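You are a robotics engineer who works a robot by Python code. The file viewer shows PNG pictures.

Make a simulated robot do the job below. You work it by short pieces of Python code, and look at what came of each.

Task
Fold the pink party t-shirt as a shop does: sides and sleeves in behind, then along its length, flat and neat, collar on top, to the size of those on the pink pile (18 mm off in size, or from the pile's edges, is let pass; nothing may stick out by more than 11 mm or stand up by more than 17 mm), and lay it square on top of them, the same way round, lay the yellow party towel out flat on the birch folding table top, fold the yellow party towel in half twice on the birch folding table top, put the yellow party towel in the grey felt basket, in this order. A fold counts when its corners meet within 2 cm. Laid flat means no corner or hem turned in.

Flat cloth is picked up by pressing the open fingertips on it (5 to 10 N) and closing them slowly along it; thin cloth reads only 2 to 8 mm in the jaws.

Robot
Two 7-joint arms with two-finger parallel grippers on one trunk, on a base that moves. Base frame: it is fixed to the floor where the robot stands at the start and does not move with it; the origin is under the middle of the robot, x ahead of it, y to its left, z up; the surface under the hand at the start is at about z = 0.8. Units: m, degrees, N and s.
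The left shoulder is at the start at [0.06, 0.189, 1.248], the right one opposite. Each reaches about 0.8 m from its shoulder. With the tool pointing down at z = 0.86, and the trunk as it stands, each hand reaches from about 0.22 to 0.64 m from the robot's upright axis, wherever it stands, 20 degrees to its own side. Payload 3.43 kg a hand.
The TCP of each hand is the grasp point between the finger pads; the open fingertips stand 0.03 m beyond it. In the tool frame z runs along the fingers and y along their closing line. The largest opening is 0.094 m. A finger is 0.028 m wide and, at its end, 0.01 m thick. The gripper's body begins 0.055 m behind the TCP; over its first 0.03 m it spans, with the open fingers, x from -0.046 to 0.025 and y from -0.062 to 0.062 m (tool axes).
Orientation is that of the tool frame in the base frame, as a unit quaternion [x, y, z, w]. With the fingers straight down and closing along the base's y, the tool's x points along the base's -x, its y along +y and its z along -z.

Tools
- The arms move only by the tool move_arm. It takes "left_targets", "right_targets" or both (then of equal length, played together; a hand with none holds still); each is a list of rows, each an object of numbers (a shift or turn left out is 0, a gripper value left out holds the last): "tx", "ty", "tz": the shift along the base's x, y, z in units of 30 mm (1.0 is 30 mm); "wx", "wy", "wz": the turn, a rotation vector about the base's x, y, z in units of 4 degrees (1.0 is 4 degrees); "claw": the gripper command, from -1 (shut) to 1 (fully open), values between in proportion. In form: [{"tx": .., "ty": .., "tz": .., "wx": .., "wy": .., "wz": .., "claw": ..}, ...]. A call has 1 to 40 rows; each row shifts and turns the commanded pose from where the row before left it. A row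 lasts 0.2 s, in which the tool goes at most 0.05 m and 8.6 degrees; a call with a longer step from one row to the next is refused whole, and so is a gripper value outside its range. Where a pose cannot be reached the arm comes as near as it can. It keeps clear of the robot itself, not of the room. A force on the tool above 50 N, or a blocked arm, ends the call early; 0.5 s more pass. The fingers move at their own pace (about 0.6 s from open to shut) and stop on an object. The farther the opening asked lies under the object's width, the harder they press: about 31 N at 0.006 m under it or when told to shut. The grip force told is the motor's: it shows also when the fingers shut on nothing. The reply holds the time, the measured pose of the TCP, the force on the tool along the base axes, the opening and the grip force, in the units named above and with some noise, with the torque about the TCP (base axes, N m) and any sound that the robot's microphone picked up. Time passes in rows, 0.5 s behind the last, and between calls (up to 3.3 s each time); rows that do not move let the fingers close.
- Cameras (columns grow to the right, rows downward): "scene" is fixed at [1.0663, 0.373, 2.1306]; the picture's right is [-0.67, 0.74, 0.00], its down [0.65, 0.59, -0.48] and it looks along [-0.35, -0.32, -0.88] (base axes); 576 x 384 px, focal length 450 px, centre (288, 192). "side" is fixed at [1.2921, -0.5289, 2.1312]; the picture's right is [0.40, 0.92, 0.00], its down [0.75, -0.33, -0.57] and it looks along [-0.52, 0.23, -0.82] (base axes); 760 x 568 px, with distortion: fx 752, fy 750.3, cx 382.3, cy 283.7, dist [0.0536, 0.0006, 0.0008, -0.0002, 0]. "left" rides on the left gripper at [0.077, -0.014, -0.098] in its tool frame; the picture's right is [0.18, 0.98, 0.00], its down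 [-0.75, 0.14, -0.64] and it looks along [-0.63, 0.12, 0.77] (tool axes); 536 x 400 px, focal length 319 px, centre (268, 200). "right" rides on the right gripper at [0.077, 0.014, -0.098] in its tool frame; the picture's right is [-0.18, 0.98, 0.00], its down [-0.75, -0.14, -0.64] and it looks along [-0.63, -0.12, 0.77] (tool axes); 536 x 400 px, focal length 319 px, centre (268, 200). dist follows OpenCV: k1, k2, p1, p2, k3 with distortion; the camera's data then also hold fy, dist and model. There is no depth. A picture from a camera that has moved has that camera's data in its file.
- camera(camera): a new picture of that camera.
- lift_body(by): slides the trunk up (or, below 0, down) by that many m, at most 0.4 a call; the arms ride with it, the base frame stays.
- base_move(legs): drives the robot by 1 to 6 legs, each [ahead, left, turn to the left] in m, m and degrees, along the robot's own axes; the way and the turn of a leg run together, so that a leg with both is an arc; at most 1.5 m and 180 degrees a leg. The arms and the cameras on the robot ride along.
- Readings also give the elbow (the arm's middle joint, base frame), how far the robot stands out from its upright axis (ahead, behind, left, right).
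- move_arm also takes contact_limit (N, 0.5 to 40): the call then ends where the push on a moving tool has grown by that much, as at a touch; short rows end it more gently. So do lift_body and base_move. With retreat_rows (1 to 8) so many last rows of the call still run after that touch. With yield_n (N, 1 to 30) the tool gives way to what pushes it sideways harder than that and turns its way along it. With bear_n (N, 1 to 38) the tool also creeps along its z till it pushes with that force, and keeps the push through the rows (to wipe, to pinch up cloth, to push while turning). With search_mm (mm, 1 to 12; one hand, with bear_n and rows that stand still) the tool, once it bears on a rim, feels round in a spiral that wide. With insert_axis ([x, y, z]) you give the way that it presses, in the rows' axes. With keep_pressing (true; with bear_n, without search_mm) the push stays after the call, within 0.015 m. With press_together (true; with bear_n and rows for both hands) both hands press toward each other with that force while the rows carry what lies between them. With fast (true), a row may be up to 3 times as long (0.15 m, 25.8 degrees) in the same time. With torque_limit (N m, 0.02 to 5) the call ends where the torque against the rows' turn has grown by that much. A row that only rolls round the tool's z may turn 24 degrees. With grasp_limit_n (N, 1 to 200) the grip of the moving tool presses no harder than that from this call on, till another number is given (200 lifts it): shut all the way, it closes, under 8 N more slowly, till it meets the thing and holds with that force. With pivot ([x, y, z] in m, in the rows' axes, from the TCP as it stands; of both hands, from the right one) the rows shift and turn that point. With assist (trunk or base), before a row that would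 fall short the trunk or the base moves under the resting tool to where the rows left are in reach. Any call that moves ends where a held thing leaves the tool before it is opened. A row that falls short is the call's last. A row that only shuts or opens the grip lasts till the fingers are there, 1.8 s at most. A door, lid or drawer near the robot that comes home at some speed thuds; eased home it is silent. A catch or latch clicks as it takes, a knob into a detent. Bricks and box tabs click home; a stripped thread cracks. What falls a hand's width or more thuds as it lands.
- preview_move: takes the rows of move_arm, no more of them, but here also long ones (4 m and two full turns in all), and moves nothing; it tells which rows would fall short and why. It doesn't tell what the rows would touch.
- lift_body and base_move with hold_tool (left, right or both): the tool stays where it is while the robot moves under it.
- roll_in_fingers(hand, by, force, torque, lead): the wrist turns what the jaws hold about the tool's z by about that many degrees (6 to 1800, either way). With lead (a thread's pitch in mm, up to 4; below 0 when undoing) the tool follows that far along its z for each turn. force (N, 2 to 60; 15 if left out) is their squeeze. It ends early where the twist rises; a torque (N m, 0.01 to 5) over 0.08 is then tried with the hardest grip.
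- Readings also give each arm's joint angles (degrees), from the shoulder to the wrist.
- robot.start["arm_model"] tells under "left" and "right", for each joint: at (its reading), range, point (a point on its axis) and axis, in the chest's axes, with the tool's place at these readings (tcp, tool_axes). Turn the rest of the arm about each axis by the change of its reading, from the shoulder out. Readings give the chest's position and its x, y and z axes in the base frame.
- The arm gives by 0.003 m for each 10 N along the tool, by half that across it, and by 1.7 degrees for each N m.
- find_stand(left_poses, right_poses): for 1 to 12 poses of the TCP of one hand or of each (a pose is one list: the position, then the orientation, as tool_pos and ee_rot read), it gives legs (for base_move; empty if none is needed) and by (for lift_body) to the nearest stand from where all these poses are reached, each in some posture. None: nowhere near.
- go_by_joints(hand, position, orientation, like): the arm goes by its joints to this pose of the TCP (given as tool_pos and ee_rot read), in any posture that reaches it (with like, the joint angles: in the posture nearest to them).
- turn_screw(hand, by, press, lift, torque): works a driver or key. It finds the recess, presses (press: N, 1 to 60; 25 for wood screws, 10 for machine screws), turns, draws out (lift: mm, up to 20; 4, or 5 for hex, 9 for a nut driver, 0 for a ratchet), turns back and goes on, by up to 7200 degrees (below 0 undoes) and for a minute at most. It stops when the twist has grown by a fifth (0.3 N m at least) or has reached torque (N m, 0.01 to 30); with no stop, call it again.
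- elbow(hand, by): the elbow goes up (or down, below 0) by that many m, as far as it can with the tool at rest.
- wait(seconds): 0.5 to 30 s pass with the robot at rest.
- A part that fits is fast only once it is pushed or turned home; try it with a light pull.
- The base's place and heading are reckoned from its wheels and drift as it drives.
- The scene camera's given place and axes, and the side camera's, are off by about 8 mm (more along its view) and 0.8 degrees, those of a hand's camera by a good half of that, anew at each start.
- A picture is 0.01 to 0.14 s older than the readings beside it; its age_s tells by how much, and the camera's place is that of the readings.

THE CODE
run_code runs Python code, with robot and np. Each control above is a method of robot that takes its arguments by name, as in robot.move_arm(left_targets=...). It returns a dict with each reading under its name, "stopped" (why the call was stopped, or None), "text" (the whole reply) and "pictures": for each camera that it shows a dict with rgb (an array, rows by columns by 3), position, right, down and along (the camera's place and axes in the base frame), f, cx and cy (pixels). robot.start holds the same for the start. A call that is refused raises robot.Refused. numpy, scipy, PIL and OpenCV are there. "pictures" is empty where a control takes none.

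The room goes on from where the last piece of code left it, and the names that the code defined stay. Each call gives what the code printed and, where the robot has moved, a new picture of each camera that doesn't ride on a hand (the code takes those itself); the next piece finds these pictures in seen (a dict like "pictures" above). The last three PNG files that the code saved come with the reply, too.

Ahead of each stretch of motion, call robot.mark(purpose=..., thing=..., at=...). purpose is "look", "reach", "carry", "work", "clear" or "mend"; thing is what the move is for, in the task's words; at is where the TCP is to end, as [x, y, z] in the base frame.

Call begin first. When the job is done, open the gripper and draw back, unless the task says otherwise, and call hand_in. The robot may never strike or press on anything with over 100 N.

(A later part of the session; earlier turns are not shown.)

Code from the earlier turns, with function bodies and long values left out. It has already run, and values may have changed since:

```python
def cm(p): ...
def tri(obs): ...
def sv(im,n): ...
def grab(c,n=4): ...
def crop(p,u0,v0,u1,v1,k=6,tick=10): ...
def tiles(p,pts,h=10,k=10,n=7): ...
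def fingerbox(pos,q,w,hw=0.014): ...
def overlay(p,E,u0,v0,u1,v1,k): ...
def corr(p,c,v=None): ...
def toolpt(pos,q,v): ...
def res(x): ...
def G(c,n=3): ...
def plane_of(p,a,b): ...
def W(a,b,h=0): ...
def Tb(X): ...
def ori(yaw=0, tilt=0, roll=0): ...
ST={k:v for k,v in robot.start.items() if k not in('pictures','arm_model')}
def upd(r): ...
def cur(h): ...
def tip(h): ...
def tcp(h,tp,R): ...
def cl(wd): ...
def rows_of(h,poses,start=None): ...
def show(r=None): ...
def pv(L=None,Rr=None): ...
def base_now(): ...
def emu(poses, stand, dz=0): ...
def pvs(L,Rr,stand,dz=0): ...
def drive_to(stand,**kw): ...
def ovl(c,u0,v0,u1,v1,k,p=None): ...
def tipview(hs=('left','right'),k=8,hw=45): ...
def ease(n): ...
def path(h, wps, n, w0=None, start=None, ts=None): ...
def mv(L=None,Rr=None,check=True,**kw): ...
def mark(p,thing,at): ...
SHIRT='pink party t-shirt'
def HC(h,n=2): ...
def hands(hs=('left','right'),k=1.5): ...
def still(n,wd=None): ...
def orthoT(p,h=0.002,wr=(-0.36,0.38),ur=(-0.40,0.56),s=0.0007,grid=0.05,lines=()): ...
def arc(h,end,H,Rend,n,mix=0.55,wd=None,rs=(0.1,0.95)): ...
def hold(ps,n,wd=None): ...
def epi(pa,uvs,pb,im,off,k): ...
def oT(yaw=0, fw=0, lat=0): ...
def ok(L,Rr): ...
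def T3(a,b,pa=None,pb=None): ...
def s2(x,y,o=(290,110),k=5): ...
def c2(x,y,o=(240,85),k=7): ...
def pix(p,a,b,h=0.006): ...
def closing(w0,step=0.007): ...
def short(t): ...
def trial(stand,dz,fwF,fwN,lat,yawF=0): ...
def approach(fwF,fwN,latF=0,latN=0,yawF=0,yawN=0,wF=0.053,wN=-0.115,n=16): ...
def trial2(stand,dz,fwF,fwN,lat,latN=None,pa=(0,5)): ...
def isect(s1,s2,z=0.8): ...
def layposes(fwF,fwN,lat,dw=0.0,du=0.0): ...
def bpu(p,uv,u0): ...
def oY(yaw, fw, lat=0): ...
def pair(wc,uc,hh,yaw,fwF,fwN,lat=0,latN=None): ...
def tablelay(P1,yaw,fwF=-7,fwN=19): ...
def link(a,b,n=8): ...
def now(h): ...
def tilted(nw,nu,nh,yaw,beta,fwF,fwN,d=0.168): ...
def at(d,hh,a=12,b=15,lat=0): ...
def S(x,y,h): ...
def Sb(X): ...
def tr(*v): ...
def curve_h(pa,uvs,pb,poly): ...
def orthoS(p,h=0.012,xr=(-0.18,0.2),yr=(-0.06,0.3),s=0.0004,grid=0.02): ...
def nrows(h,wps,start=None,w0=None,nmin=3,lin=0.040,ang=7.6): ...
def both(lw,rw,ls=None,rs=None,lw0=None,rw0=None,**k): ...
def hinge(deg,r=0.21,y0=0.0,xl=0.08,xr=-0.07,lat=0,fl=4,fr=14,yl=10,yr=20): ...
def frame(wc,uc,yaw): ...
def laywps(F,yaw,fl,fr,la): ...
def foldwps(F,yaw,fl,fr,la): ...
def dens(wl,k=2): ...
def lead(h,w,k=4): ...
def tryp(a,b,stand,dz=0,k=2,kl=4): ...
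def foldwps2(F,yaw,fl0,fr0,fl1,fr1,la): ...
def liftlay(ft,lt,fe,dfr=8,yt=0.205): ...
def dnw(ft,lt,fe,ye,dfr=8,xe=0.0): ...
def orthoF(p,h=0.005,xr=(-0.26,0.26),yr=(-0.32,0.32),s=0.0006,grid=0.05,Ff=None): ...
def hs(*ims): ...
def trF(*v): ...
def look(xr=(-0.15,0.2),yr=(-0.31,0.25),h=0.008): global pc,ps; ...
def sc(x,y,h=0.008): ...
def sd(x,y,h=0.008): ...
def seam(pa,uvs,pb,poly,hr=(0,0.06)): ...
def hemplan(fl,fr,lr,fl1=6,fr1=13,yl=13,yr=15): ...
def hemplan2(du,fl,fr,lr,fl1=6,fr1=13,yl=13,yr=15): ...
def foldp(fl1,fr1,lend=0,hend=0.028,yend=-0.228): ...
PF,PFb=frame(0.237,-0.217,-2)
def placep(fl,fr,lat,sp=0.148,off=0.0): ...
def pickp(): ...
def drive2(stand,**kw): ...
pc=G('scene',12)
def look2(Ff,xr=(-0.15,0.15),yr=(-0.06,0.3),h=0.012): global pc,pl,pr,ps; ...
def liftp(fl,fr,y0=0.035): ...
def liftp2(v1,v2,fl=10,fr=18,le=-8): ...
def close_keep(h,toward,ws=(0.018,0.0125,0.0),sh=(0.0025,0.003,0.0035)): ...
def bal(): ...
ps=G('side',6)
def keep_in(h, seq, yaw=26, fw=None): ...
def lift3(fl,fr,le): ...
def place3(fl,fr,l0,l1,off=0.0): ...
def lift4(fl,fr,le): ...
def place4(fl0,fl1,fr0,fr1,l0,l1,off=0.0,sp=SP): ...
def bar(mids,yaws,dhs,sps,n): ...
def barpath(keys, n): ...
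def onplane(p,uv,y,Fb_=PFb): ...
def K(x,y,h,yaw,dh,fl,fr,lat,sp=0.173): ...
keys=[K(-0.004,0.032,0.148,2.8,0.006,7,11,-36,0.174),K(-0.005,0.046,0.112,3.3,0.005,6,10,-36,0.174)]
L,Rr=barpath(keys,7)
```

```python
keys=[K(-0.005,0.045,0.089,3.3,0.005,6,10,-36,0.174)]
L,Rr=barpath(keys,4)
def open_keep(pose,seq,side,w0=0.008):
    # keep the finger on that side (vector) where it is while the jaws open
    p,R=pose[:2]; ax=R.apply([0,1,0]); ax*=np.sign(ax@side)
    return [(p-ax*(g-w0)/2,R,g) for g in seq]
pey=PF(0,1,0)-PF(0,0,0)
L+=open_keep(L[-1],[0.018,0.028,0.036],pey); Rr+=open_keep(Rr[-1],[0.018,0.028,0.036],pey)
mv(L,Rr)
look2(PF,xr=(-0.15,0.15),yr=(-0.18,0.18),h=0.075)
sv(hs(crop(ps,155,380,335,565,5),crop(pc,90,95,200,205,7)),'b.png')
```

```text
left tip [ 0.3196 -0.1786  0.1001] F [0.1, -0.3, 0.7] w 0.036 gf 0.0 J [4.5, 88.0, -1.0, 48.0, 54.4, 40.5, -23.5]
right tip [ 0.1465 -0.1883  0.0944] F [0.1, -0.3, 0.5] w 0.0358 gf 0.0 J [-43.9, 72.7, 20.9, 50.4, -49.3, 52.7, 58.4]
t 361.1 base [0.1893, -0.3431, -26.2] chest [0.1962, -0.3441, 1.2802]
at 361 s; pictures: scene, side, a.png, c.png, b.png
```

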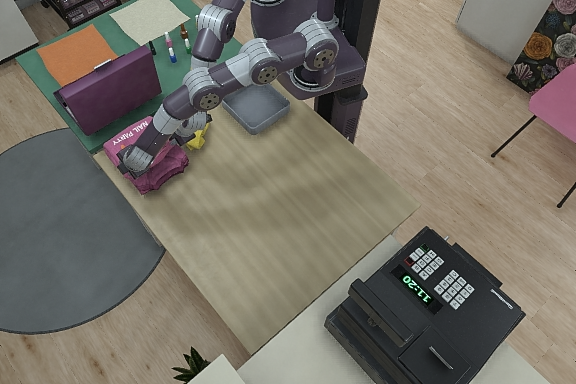

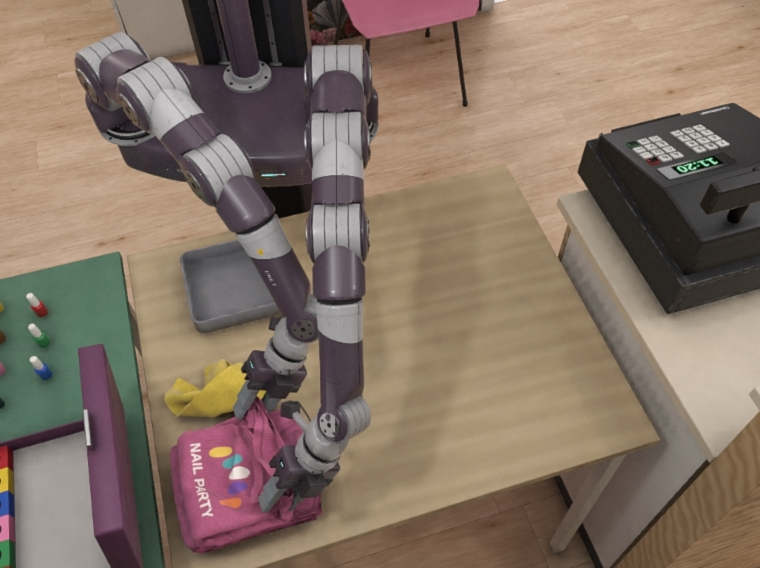

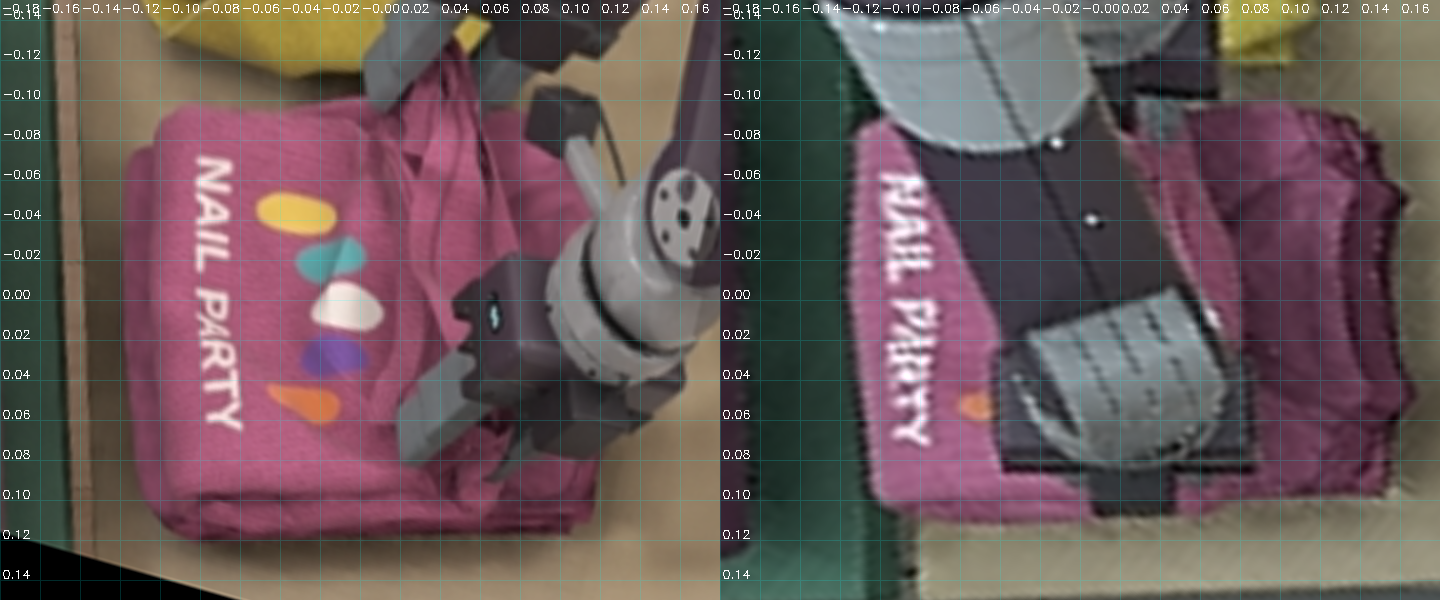

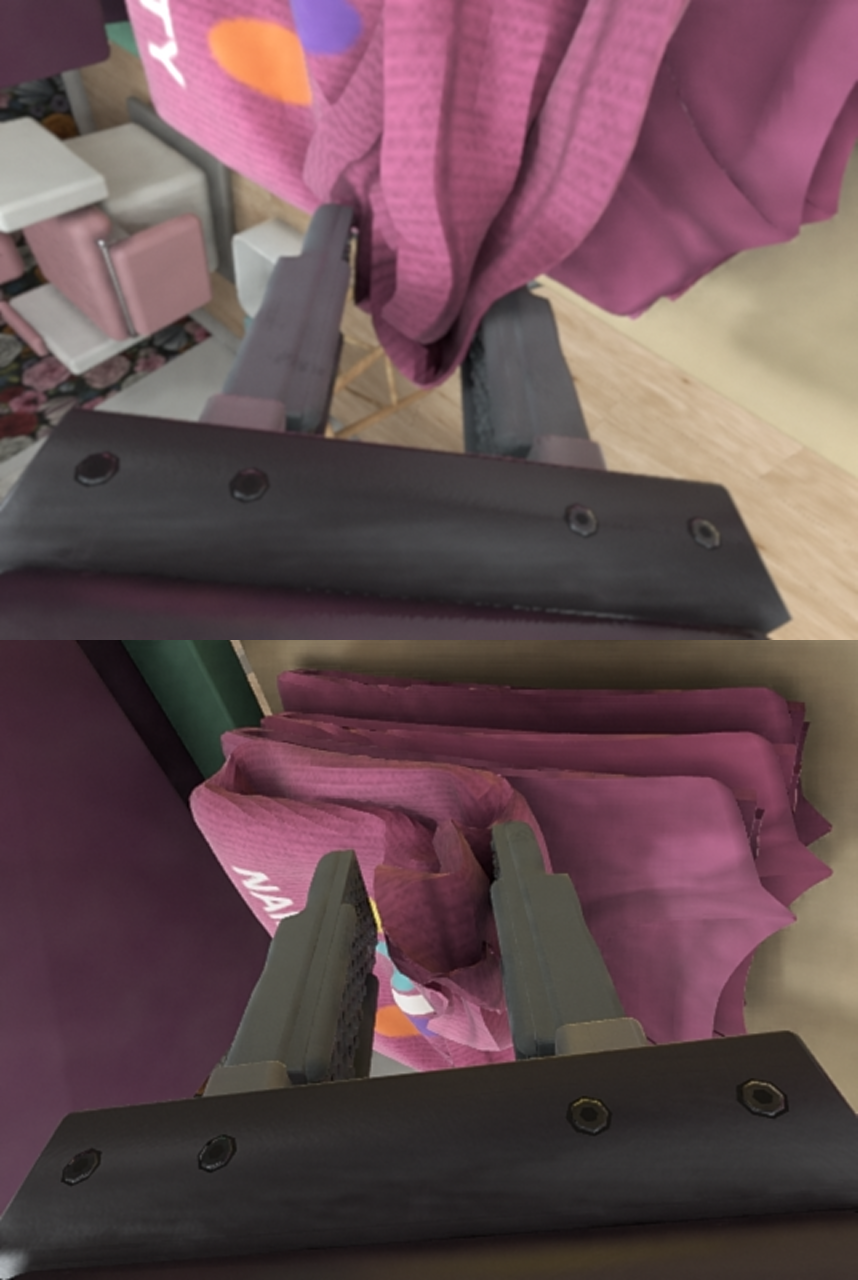

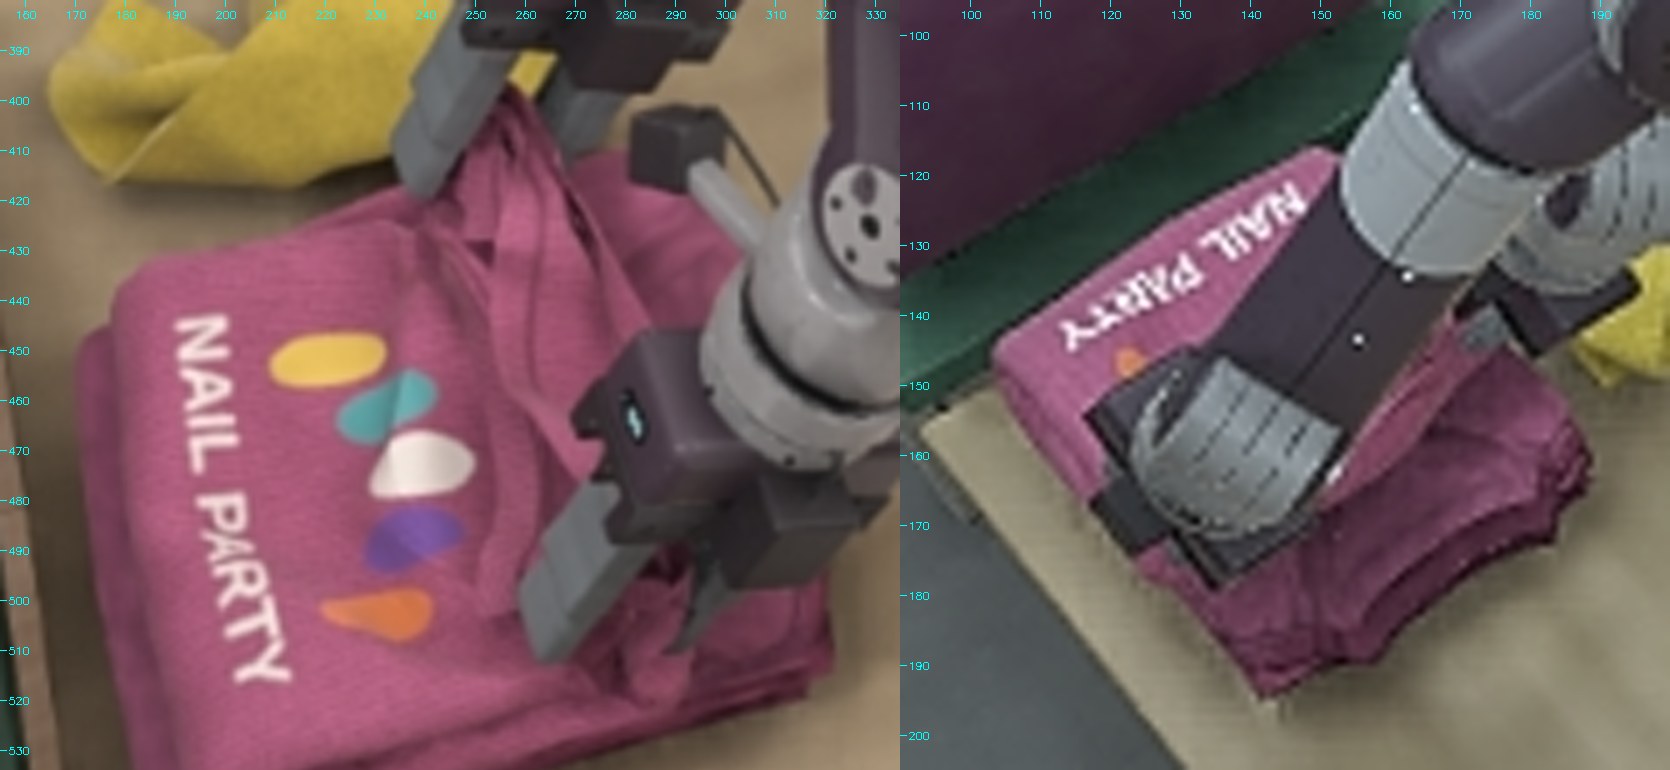

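```python
def by_outer(h,x,y,hh,gap,fw,lat,yaw=2.3):
    R=oY(yaw,fw,lat); ax=R.apply([0,1,0]); ax*=np.sign(ax@pey); dz=0.003 if h=='left' else -0.003
    return (PF(x,y,hh+dz)+ax*gap/2,R,gap)
def pads(h):
    R=cur(h)[1]; ax=R.apply([0,1,0]); ax*=np.sign(ax@pey); g=ST[h+'_grip_width']
    return np.round(PFb(tip(h)-ax*g/2),4),np.round(PFb(tip(h)+ax*g/2),4)
print(pads('left'),pads('right'))
for fl in (10,13,16,19):
    fr=fl+1
    a=[by_outer('left',0.080,0.008,0.113,0.054,7,-33),by_outer('left',0.079,0.003,0.100,0.06,fl*0.8,-22),by_outer('left',0.078,0.012,0.090,0.06,fl,-15),by_outer('left',0.077,0.05,0.088,0.06,fl,-14)]
    b=[by_outer('right',-0.087,-0.001,0.113,0.054,10,-33),by_outer('right',-0.086,-0.007,0.100,0.06,fr*0.9,-22),by_outer('right',-0.085,0.002,0.090,0.06,fr,-15),by_outer('right',-0.085,0.042,0.088,0.06,fr,-14)]
    L=path('left',a,11); Rr=path('right',b,11); o,t=ok(L,Rr); print(fl,o,t[:250])
    if o: break
mark('work',SHIRT,a[-1][0])
mv(L,Rr)
print(pads('left'),pads('right'))
look2(PF,xr=(-0.15,0.15),yr=(-0.18,0.18),h=0.075)
sv(hs(crop(ps,155,380,335,565,5),crop(pc,90,95,200,205,7)),'b.png')
```

```text
(array([0.0817, 0.0267, 0.1106]), array([0.0806, 0.0559, 0.0895])) (array([-0.0914,  0.011 ,  0.1049]), array([-0.0916,  0.0401,  0.084 ]))
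10 True every row is in reach
left tip [ 0.3147 -0.1403  0.0835] F [0.3, -0.3, 0.4] w 0.058 gf 0.0 J [-0.5, 84.1, -2.5, 55.2, 18.6, 29.8, 7.9]
right tip [ 0.1526 -0.1427  0.078 ] F [0.4, -0.7, 0.1] w 0.0588 gf 0.1 J [-39.9, 67.0, 22.0, 57.2, -33.2, 31.8, 45.7]
t 364.1 base [0.1893, -0.3431, -26.2] chest [0.1962, -0.3444, 1.2802]
(array([0.0765, 0.0513, 0.0906]), array([0.0734, 0.1075, 0.0765])) (array([-0.0855,  0.0429,  0.0852]), array([-0.0884,  0.0998,  0.0709]))
at 364 s; pictures: scene, side, a.png, c.png, b.png
```

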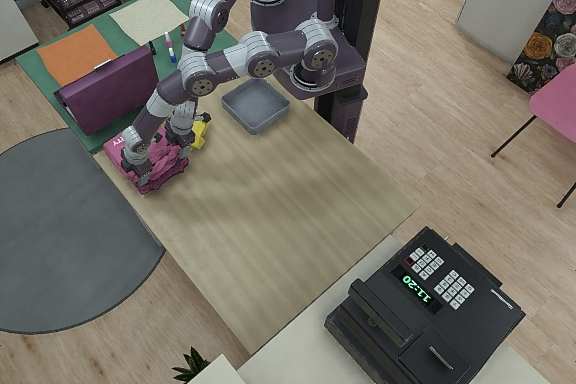

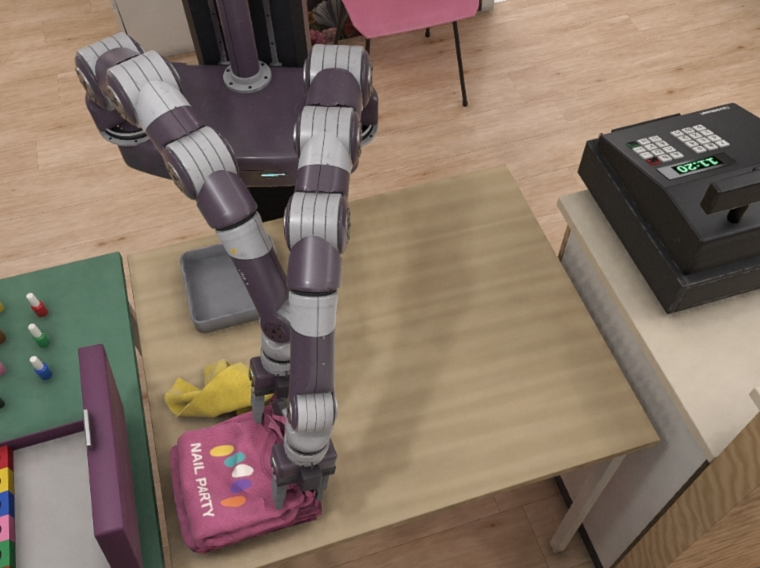

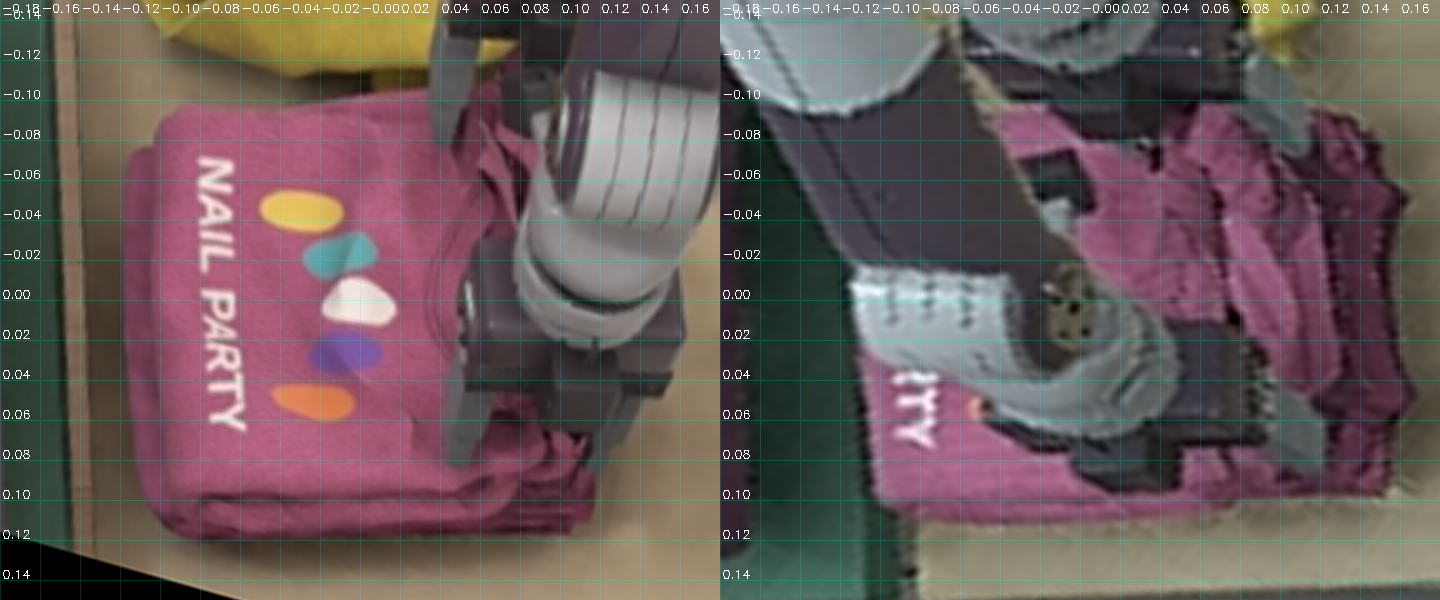

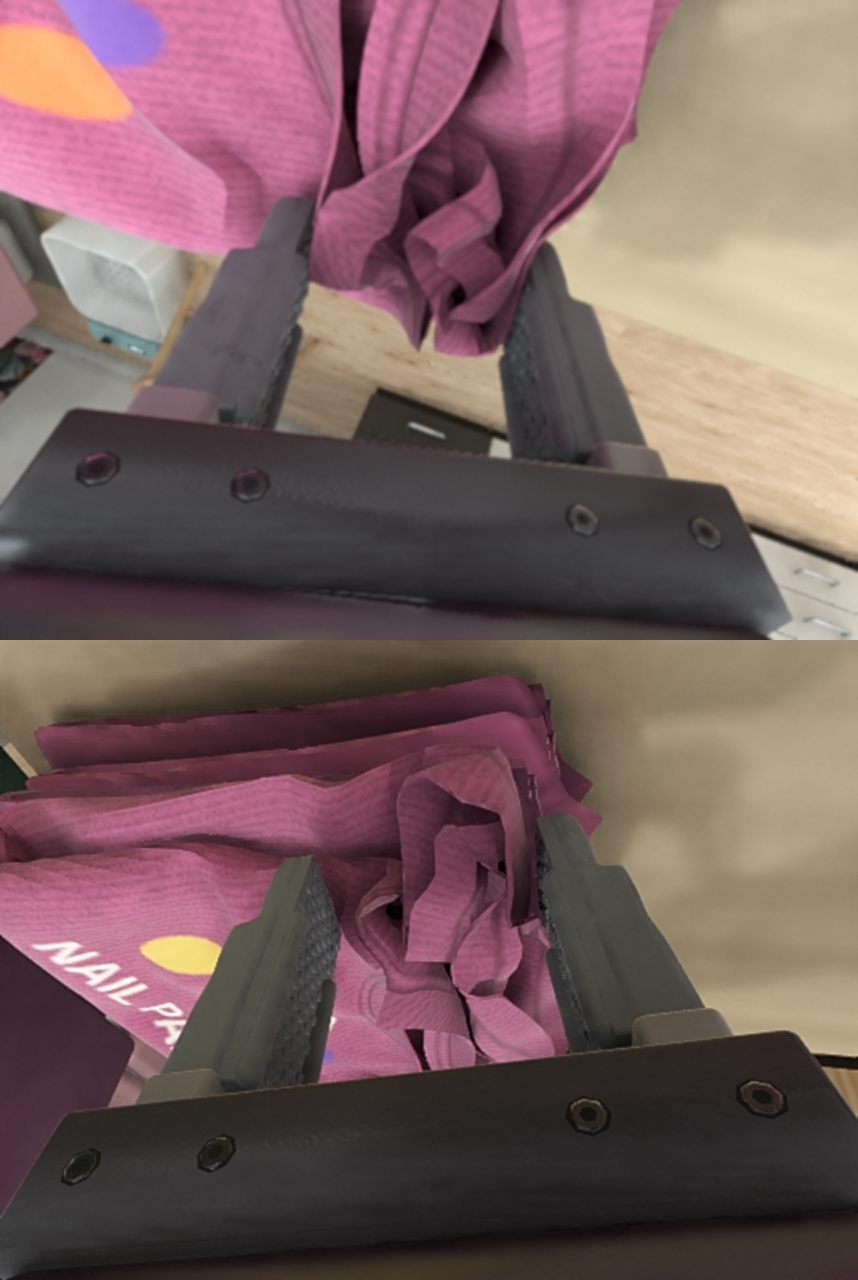

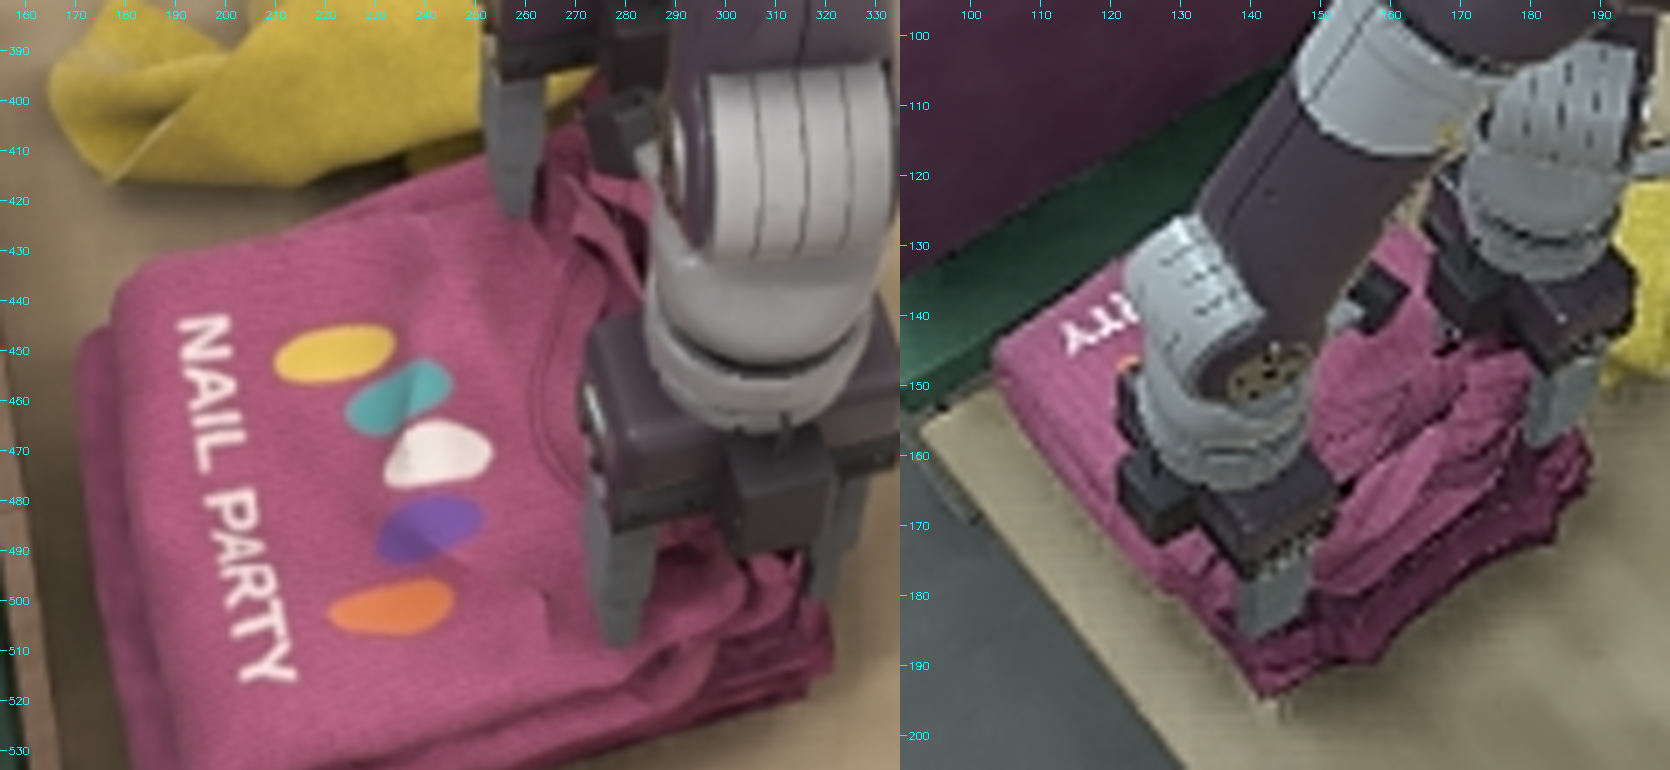

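```python
a=[by_outer('left',0.076,0.08,0.083,0.066,10,-10),by_outer('left',0.076,0.115,0.079,0.066,10,-8),by_outer('left',0.076,0.14,0.082,0.066,10,-8),by_outer('left',0.074,0.165,0.125,0.066,10,-8)]
b=[by_outer('right',-0.086,0.07,0.082,0.066,11,-10),by_outer('right',-0.087,0.105,0.078,0.066,11,-8),by_outer('right',-0.088,0.13,0.081,0.066,11,-8),by_outer('right',-0.09,0.155,0.125,0.066,11,-8)]
L=path('left',a,12); Rr=path('right',b,12)
mark('clear',SHIRT,a[-1][0])
mv(L,Rr)
look2(PF,xr=(-0.15,0.15),yr=(-0.18,0.18),h=0.075)
sv(hs(crop(ps,155,380,335,565,5),crop(pc,90,95,200,205,7)),'b.png')
```

```text
left tip [ 0.3151 -0.0219  0.124 ] F [0.3, -0.1, 0.2] w 0.0659 gf 0.1 J [9.4, 70.1, 2.3, 69.8, 12.6, 26.3, 2.2]
right tip [ 0.1515 -0.0265  0.1173] F [0.7, -0.4, 0.4] w 0.0658 gf 0.0 J [-49.4, 68.7, 15.2, 52.5, -19.7, 38.9, 41.9]
t 367.2 base [0.1893, -0.3431, -26.2] chest [0.1961, -0.3436, 1.2801]
at 367 s; pictures: scene, side, a.png, c.png, b.png
```

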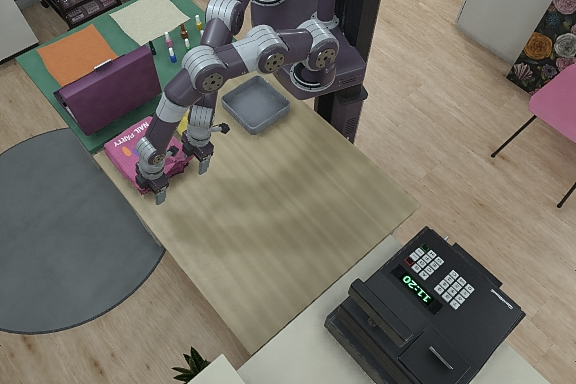

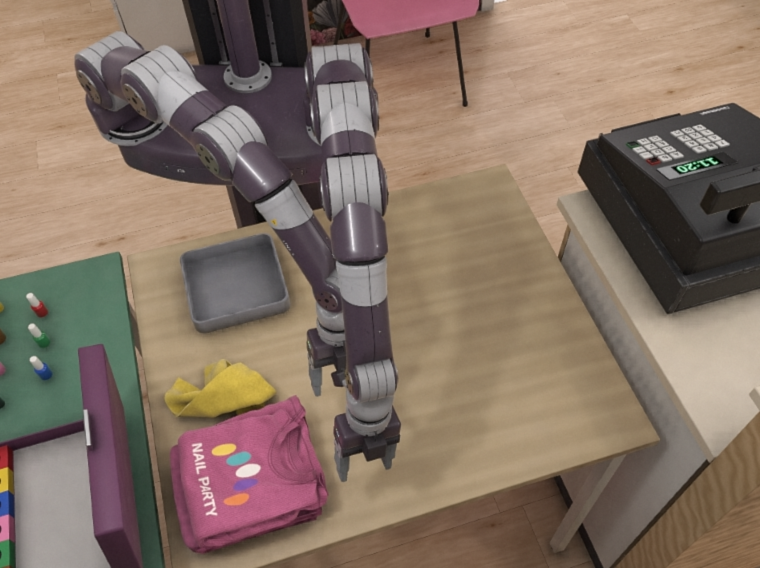

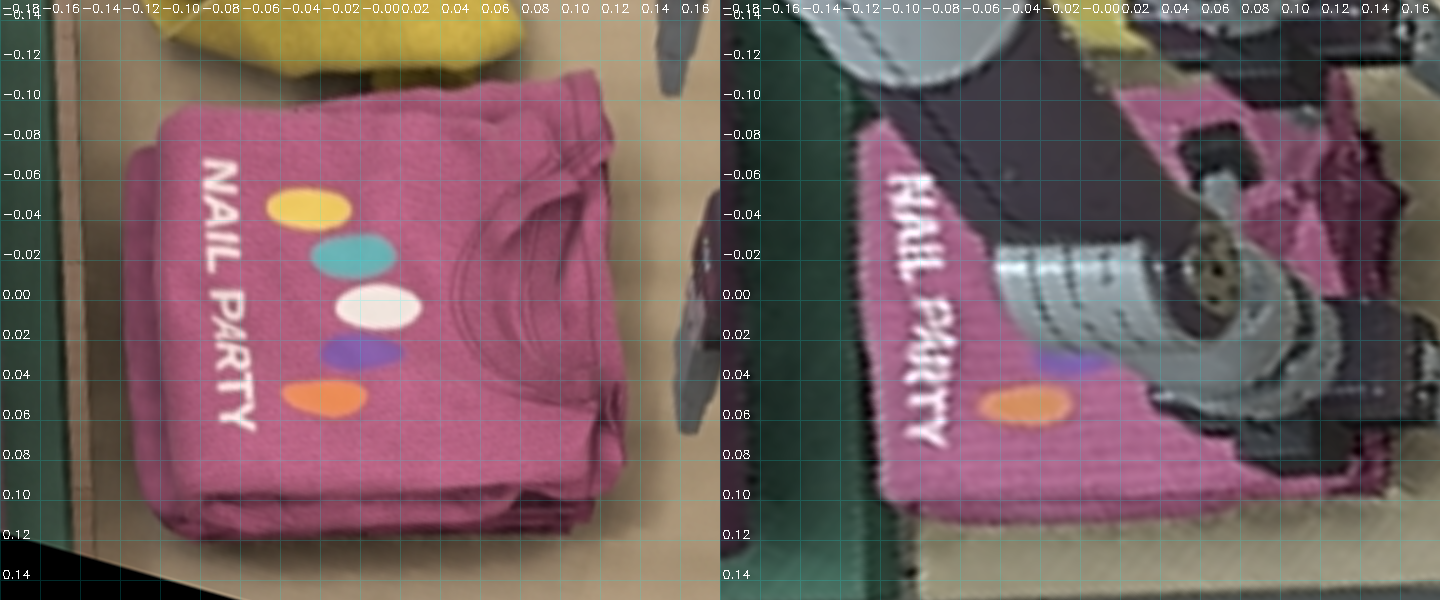

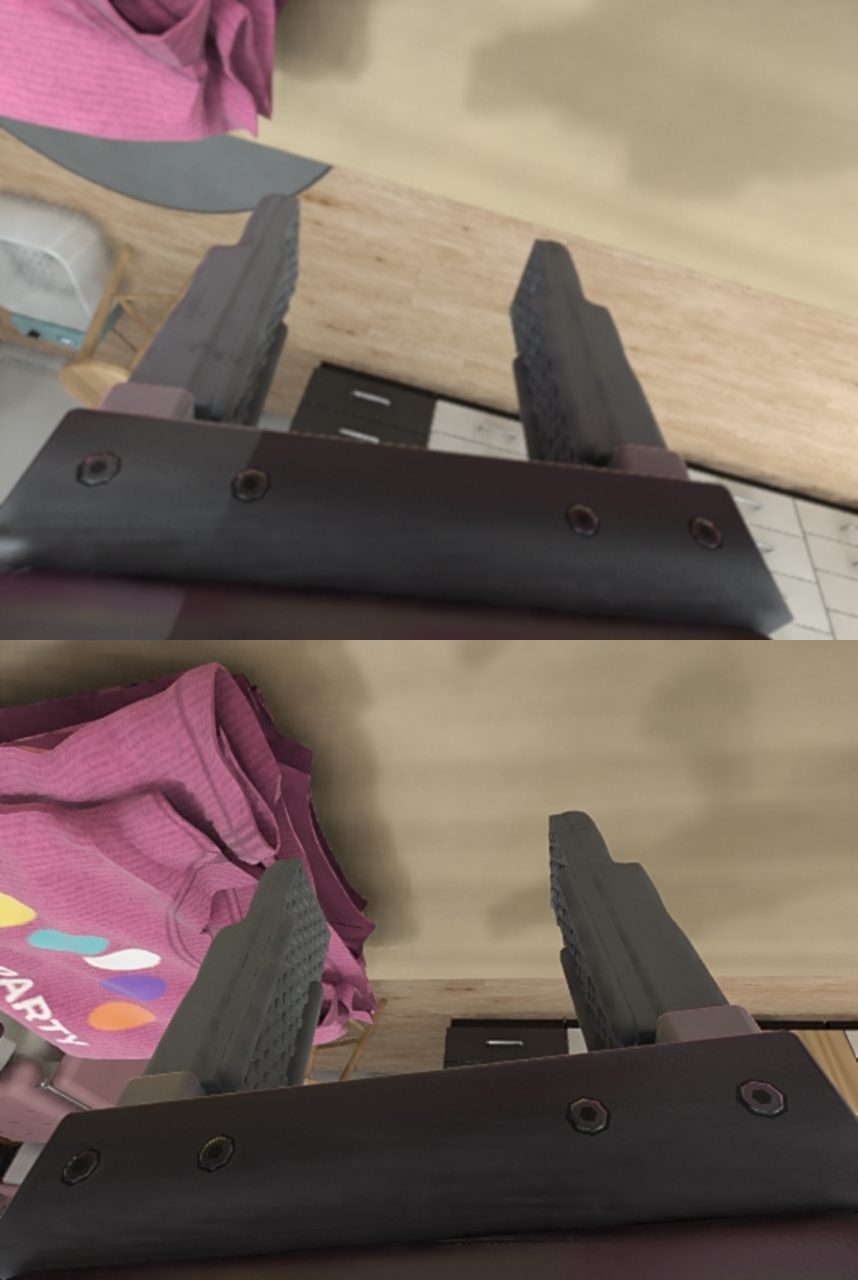

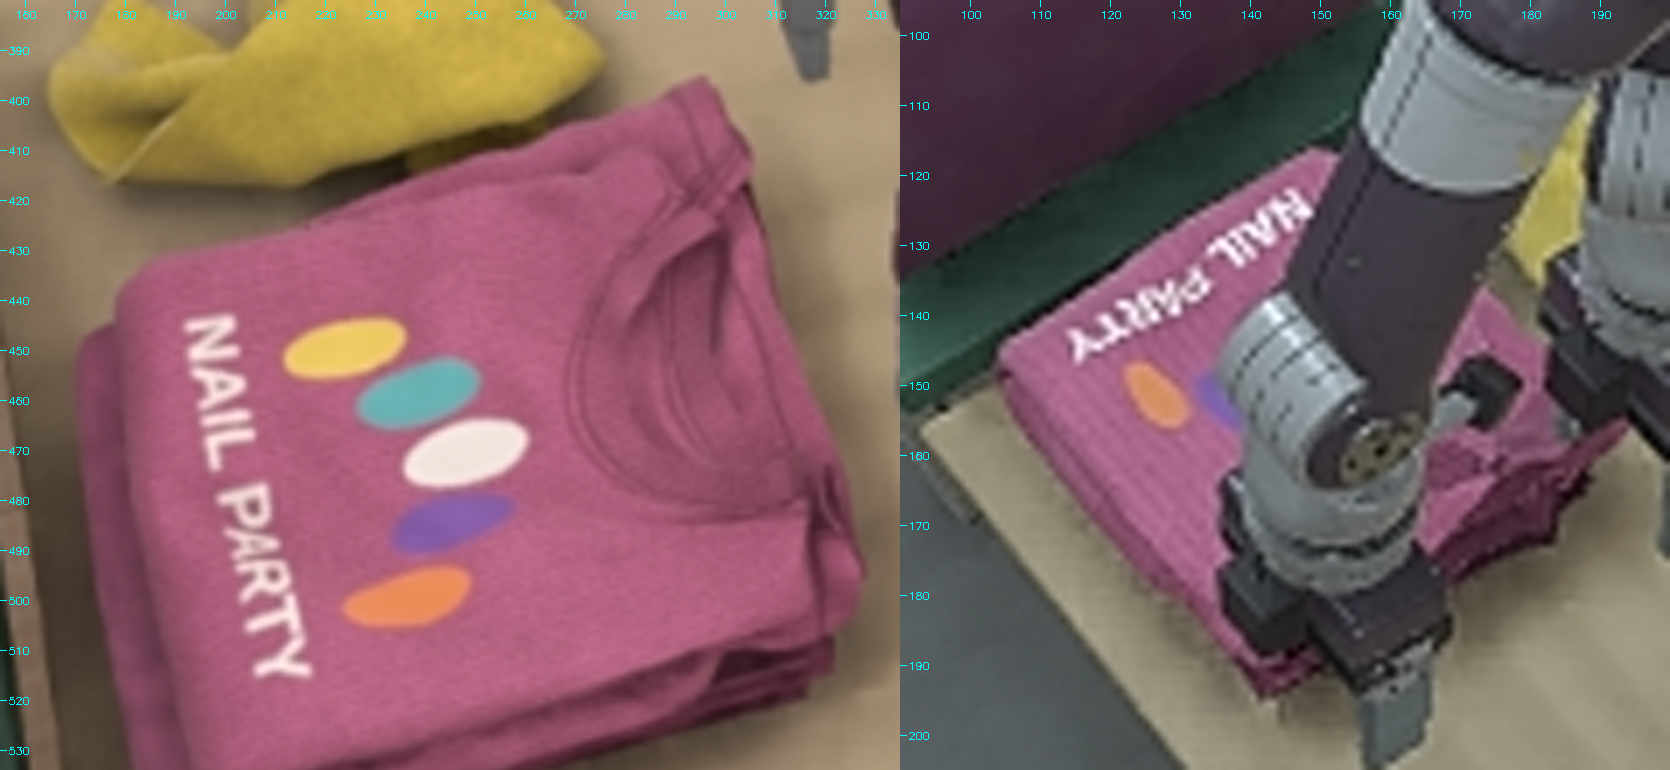

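```python
pr=HC('right',5); pl=HC('left',5); ps=G('side',8); pc=G('scene',8)
sv(crop(pr,0,0,260,280,5),'a.png')
sv(crop(ps,160,385,340,560,8),'b.png')
sv(crop(pl,0,0,220,110,6),'c.png')
def T3(*o):
    X,e=tri(list(o)); return np.round(PFb(X),4),e
print('near hem corner',T3((ps,(295.5,395.5)),(pr,(135.6,13.8)),(pc,(193.5,156))))
print('near hem 2',T3((ps,(305,411)),(pr,(172,132.5))))
print('near shoulder',T3((ps,(282,410)),(pr,(97,95.6))))
print('far shoulder',T3((ps,(318,504)),(pl,(160.6,85.6))))
print('far hem',T3((ps,(327.5,494)),(pl,(170,74))))
print('orange',T3((ps,(236.5,499.5)),(pc,(126.5,151.5)),(pr,(76,235.6))))
print('white',T3((ps,(248,470.5)),(pr,(77,199))))
print('N',T3((ps,(197,446)),(pc,(146,125))))
print('Y',T3((ps,(212,512)),(pc,(116.5,144))))
```

```text
near hem corner (array([-0.1244,  0.1138,  0.0496]), [0.0032, 0.003, 0.0056])
near hem 2 (array([-0.0756,  0.1255,  0.0838]), [0.0004, 0.0004])
near shoulder (array([-0.0949,  0.0849,  0.0728]), [0.0015, 0.0015])
far shoulder (array([0.09  , 0.118 , 0.0612]), [0.006, 0.006])
far hem (array([0.0773, 0.132 , 0.0671]), [0.0003, 0.0003])
orange (array([ 0.0511, -0.0198,  0.0821]), [0.0028, 0.0027, 0.0026])
white (array([0.0018, 0.0079, 0.0735]), [0.0009, 0.0009])
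N (array([-0.053 , -0.0662,  0.097 ]), [0.0019, 0.0019])
Y (array([ 0.066 , -0.057 ,  0.0973]), [0.0, 0.0])
at 367 s; pictures: a.png, b.png, c.png
```

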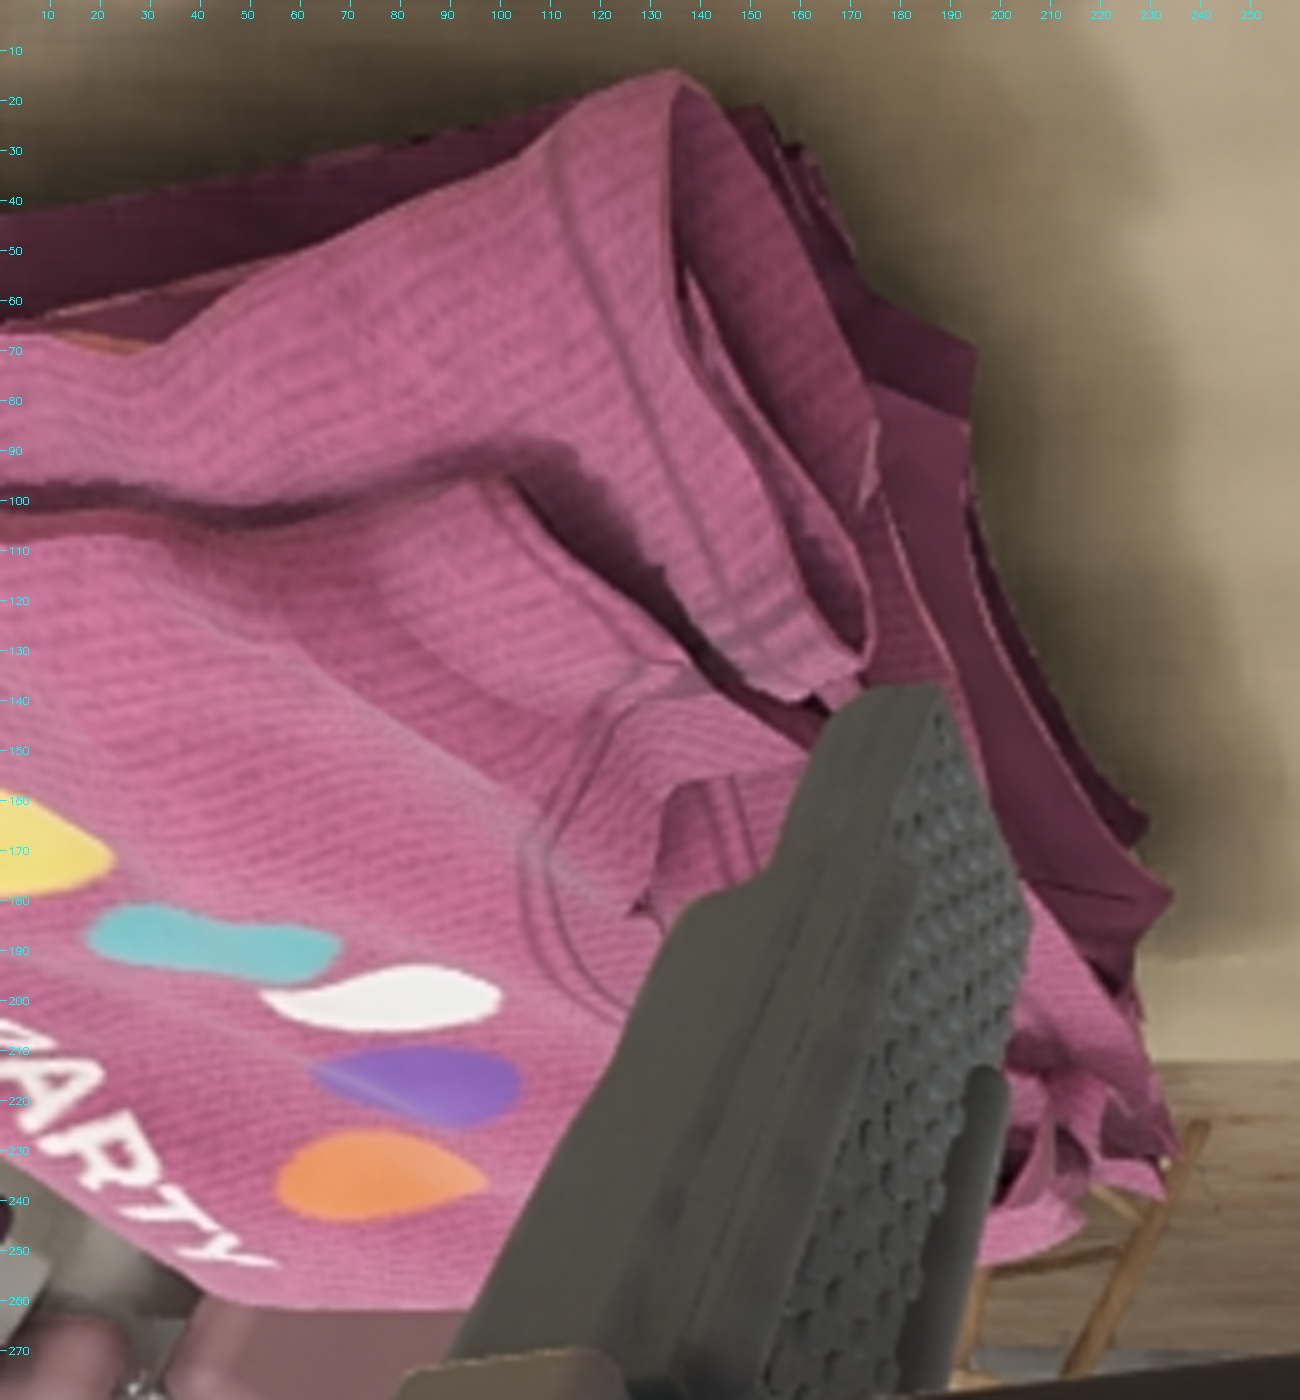

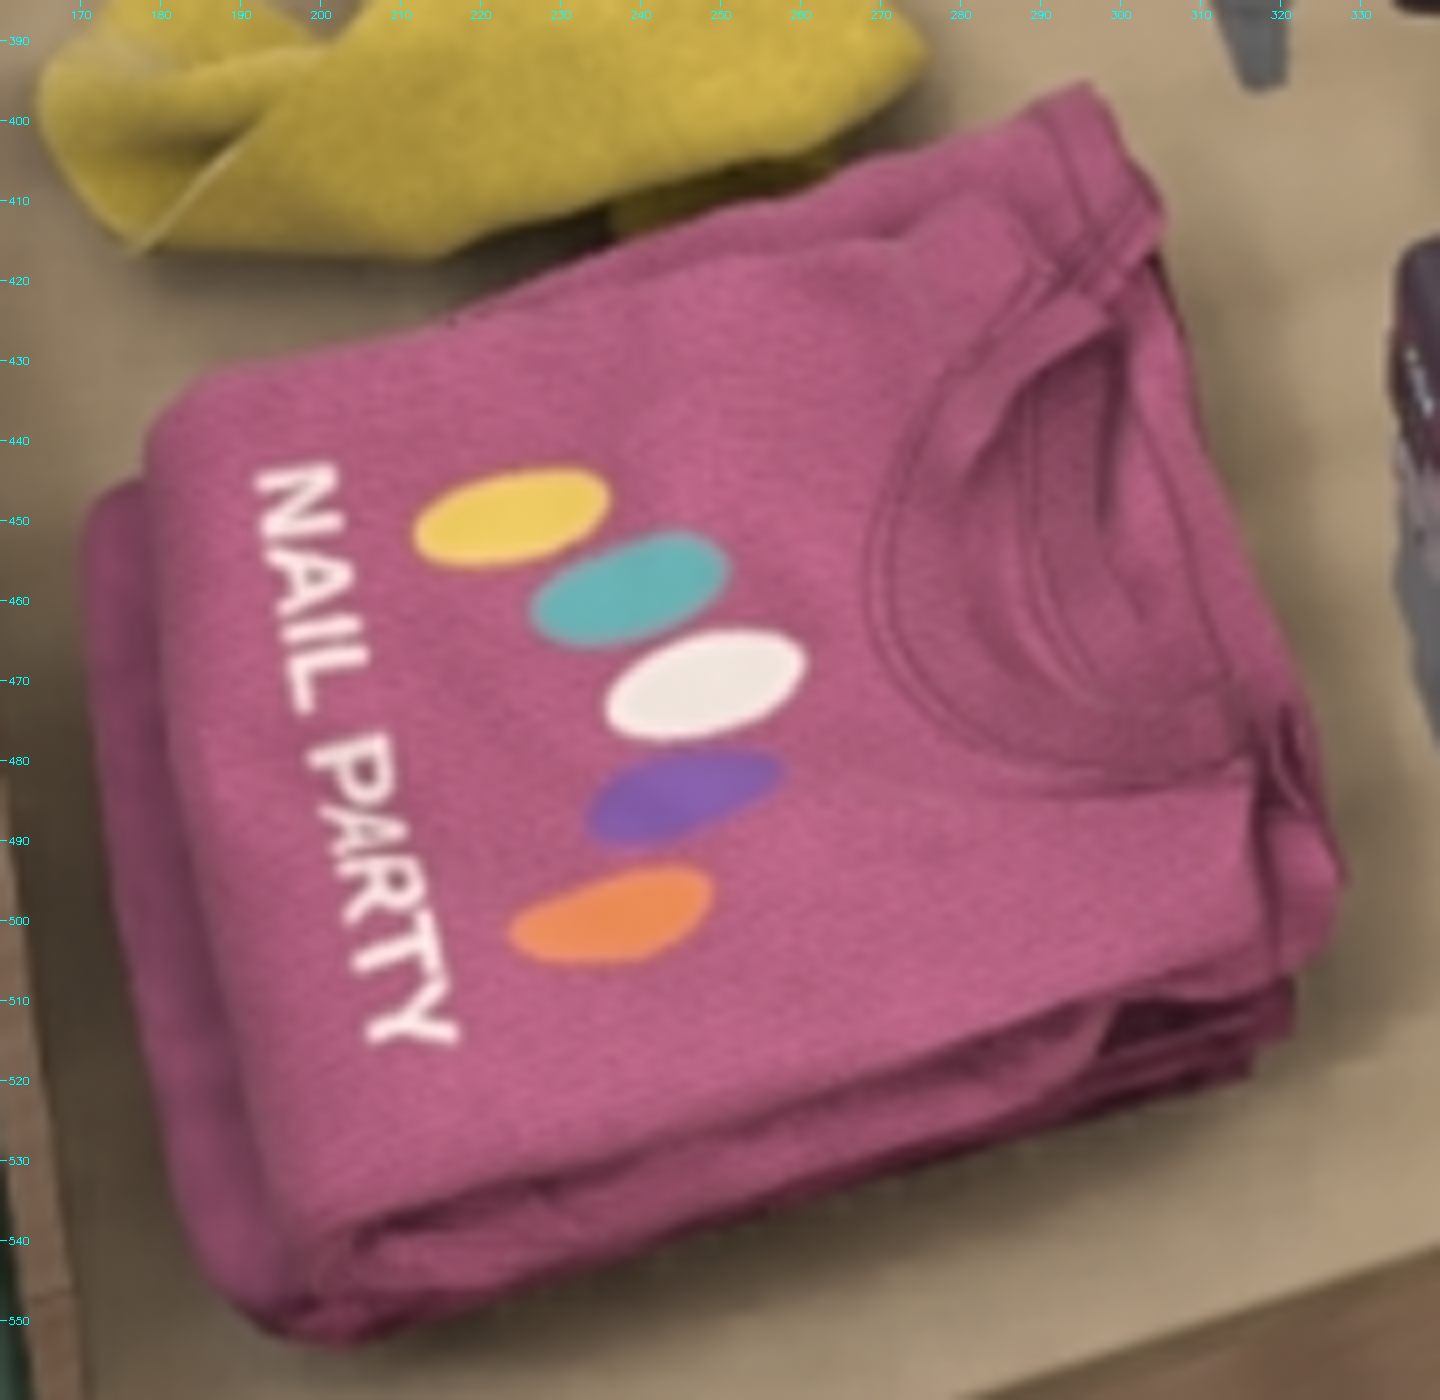

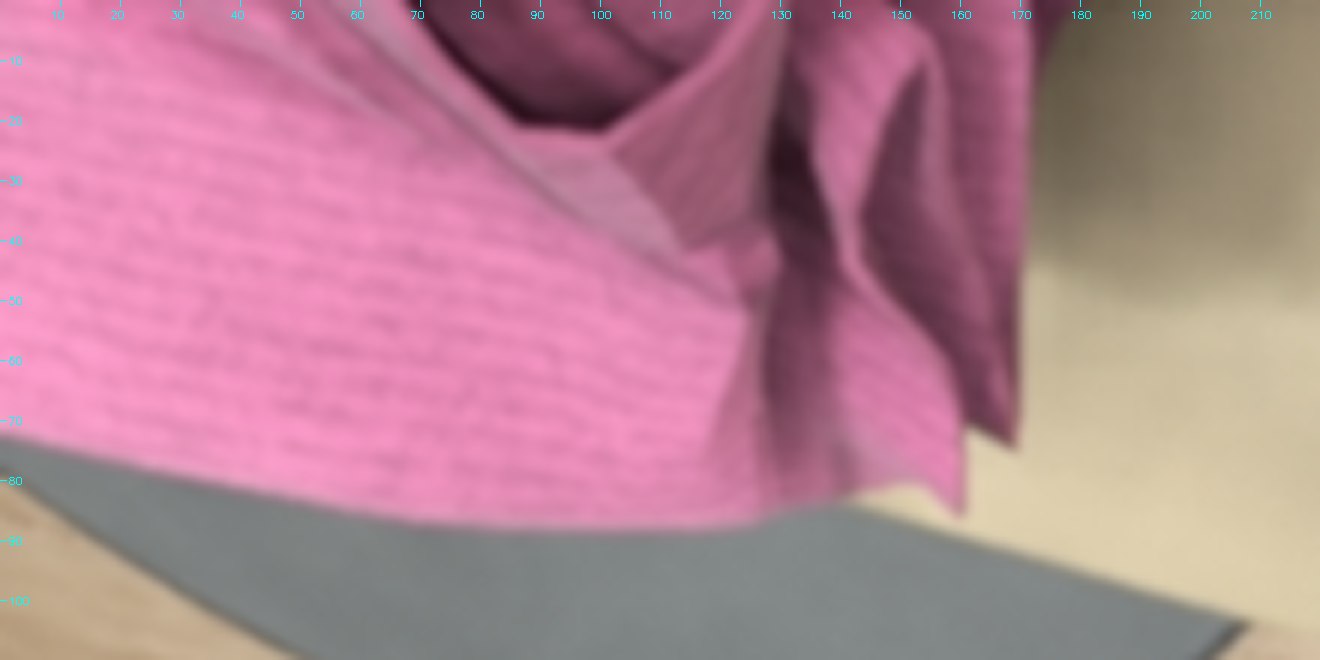

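```python
sv(hs(crop(ps,60,330,200,568,4),crop(pc,45,35,175,145,7)),'a.png')
print(ST["right joints allow a turn about the tool's z of"],ST["left joints allow a turn about the tool's z of"])
```

```text
[130.0, -210.0] [170.0, -170.0]
at 367 s; pictures: a.png
```

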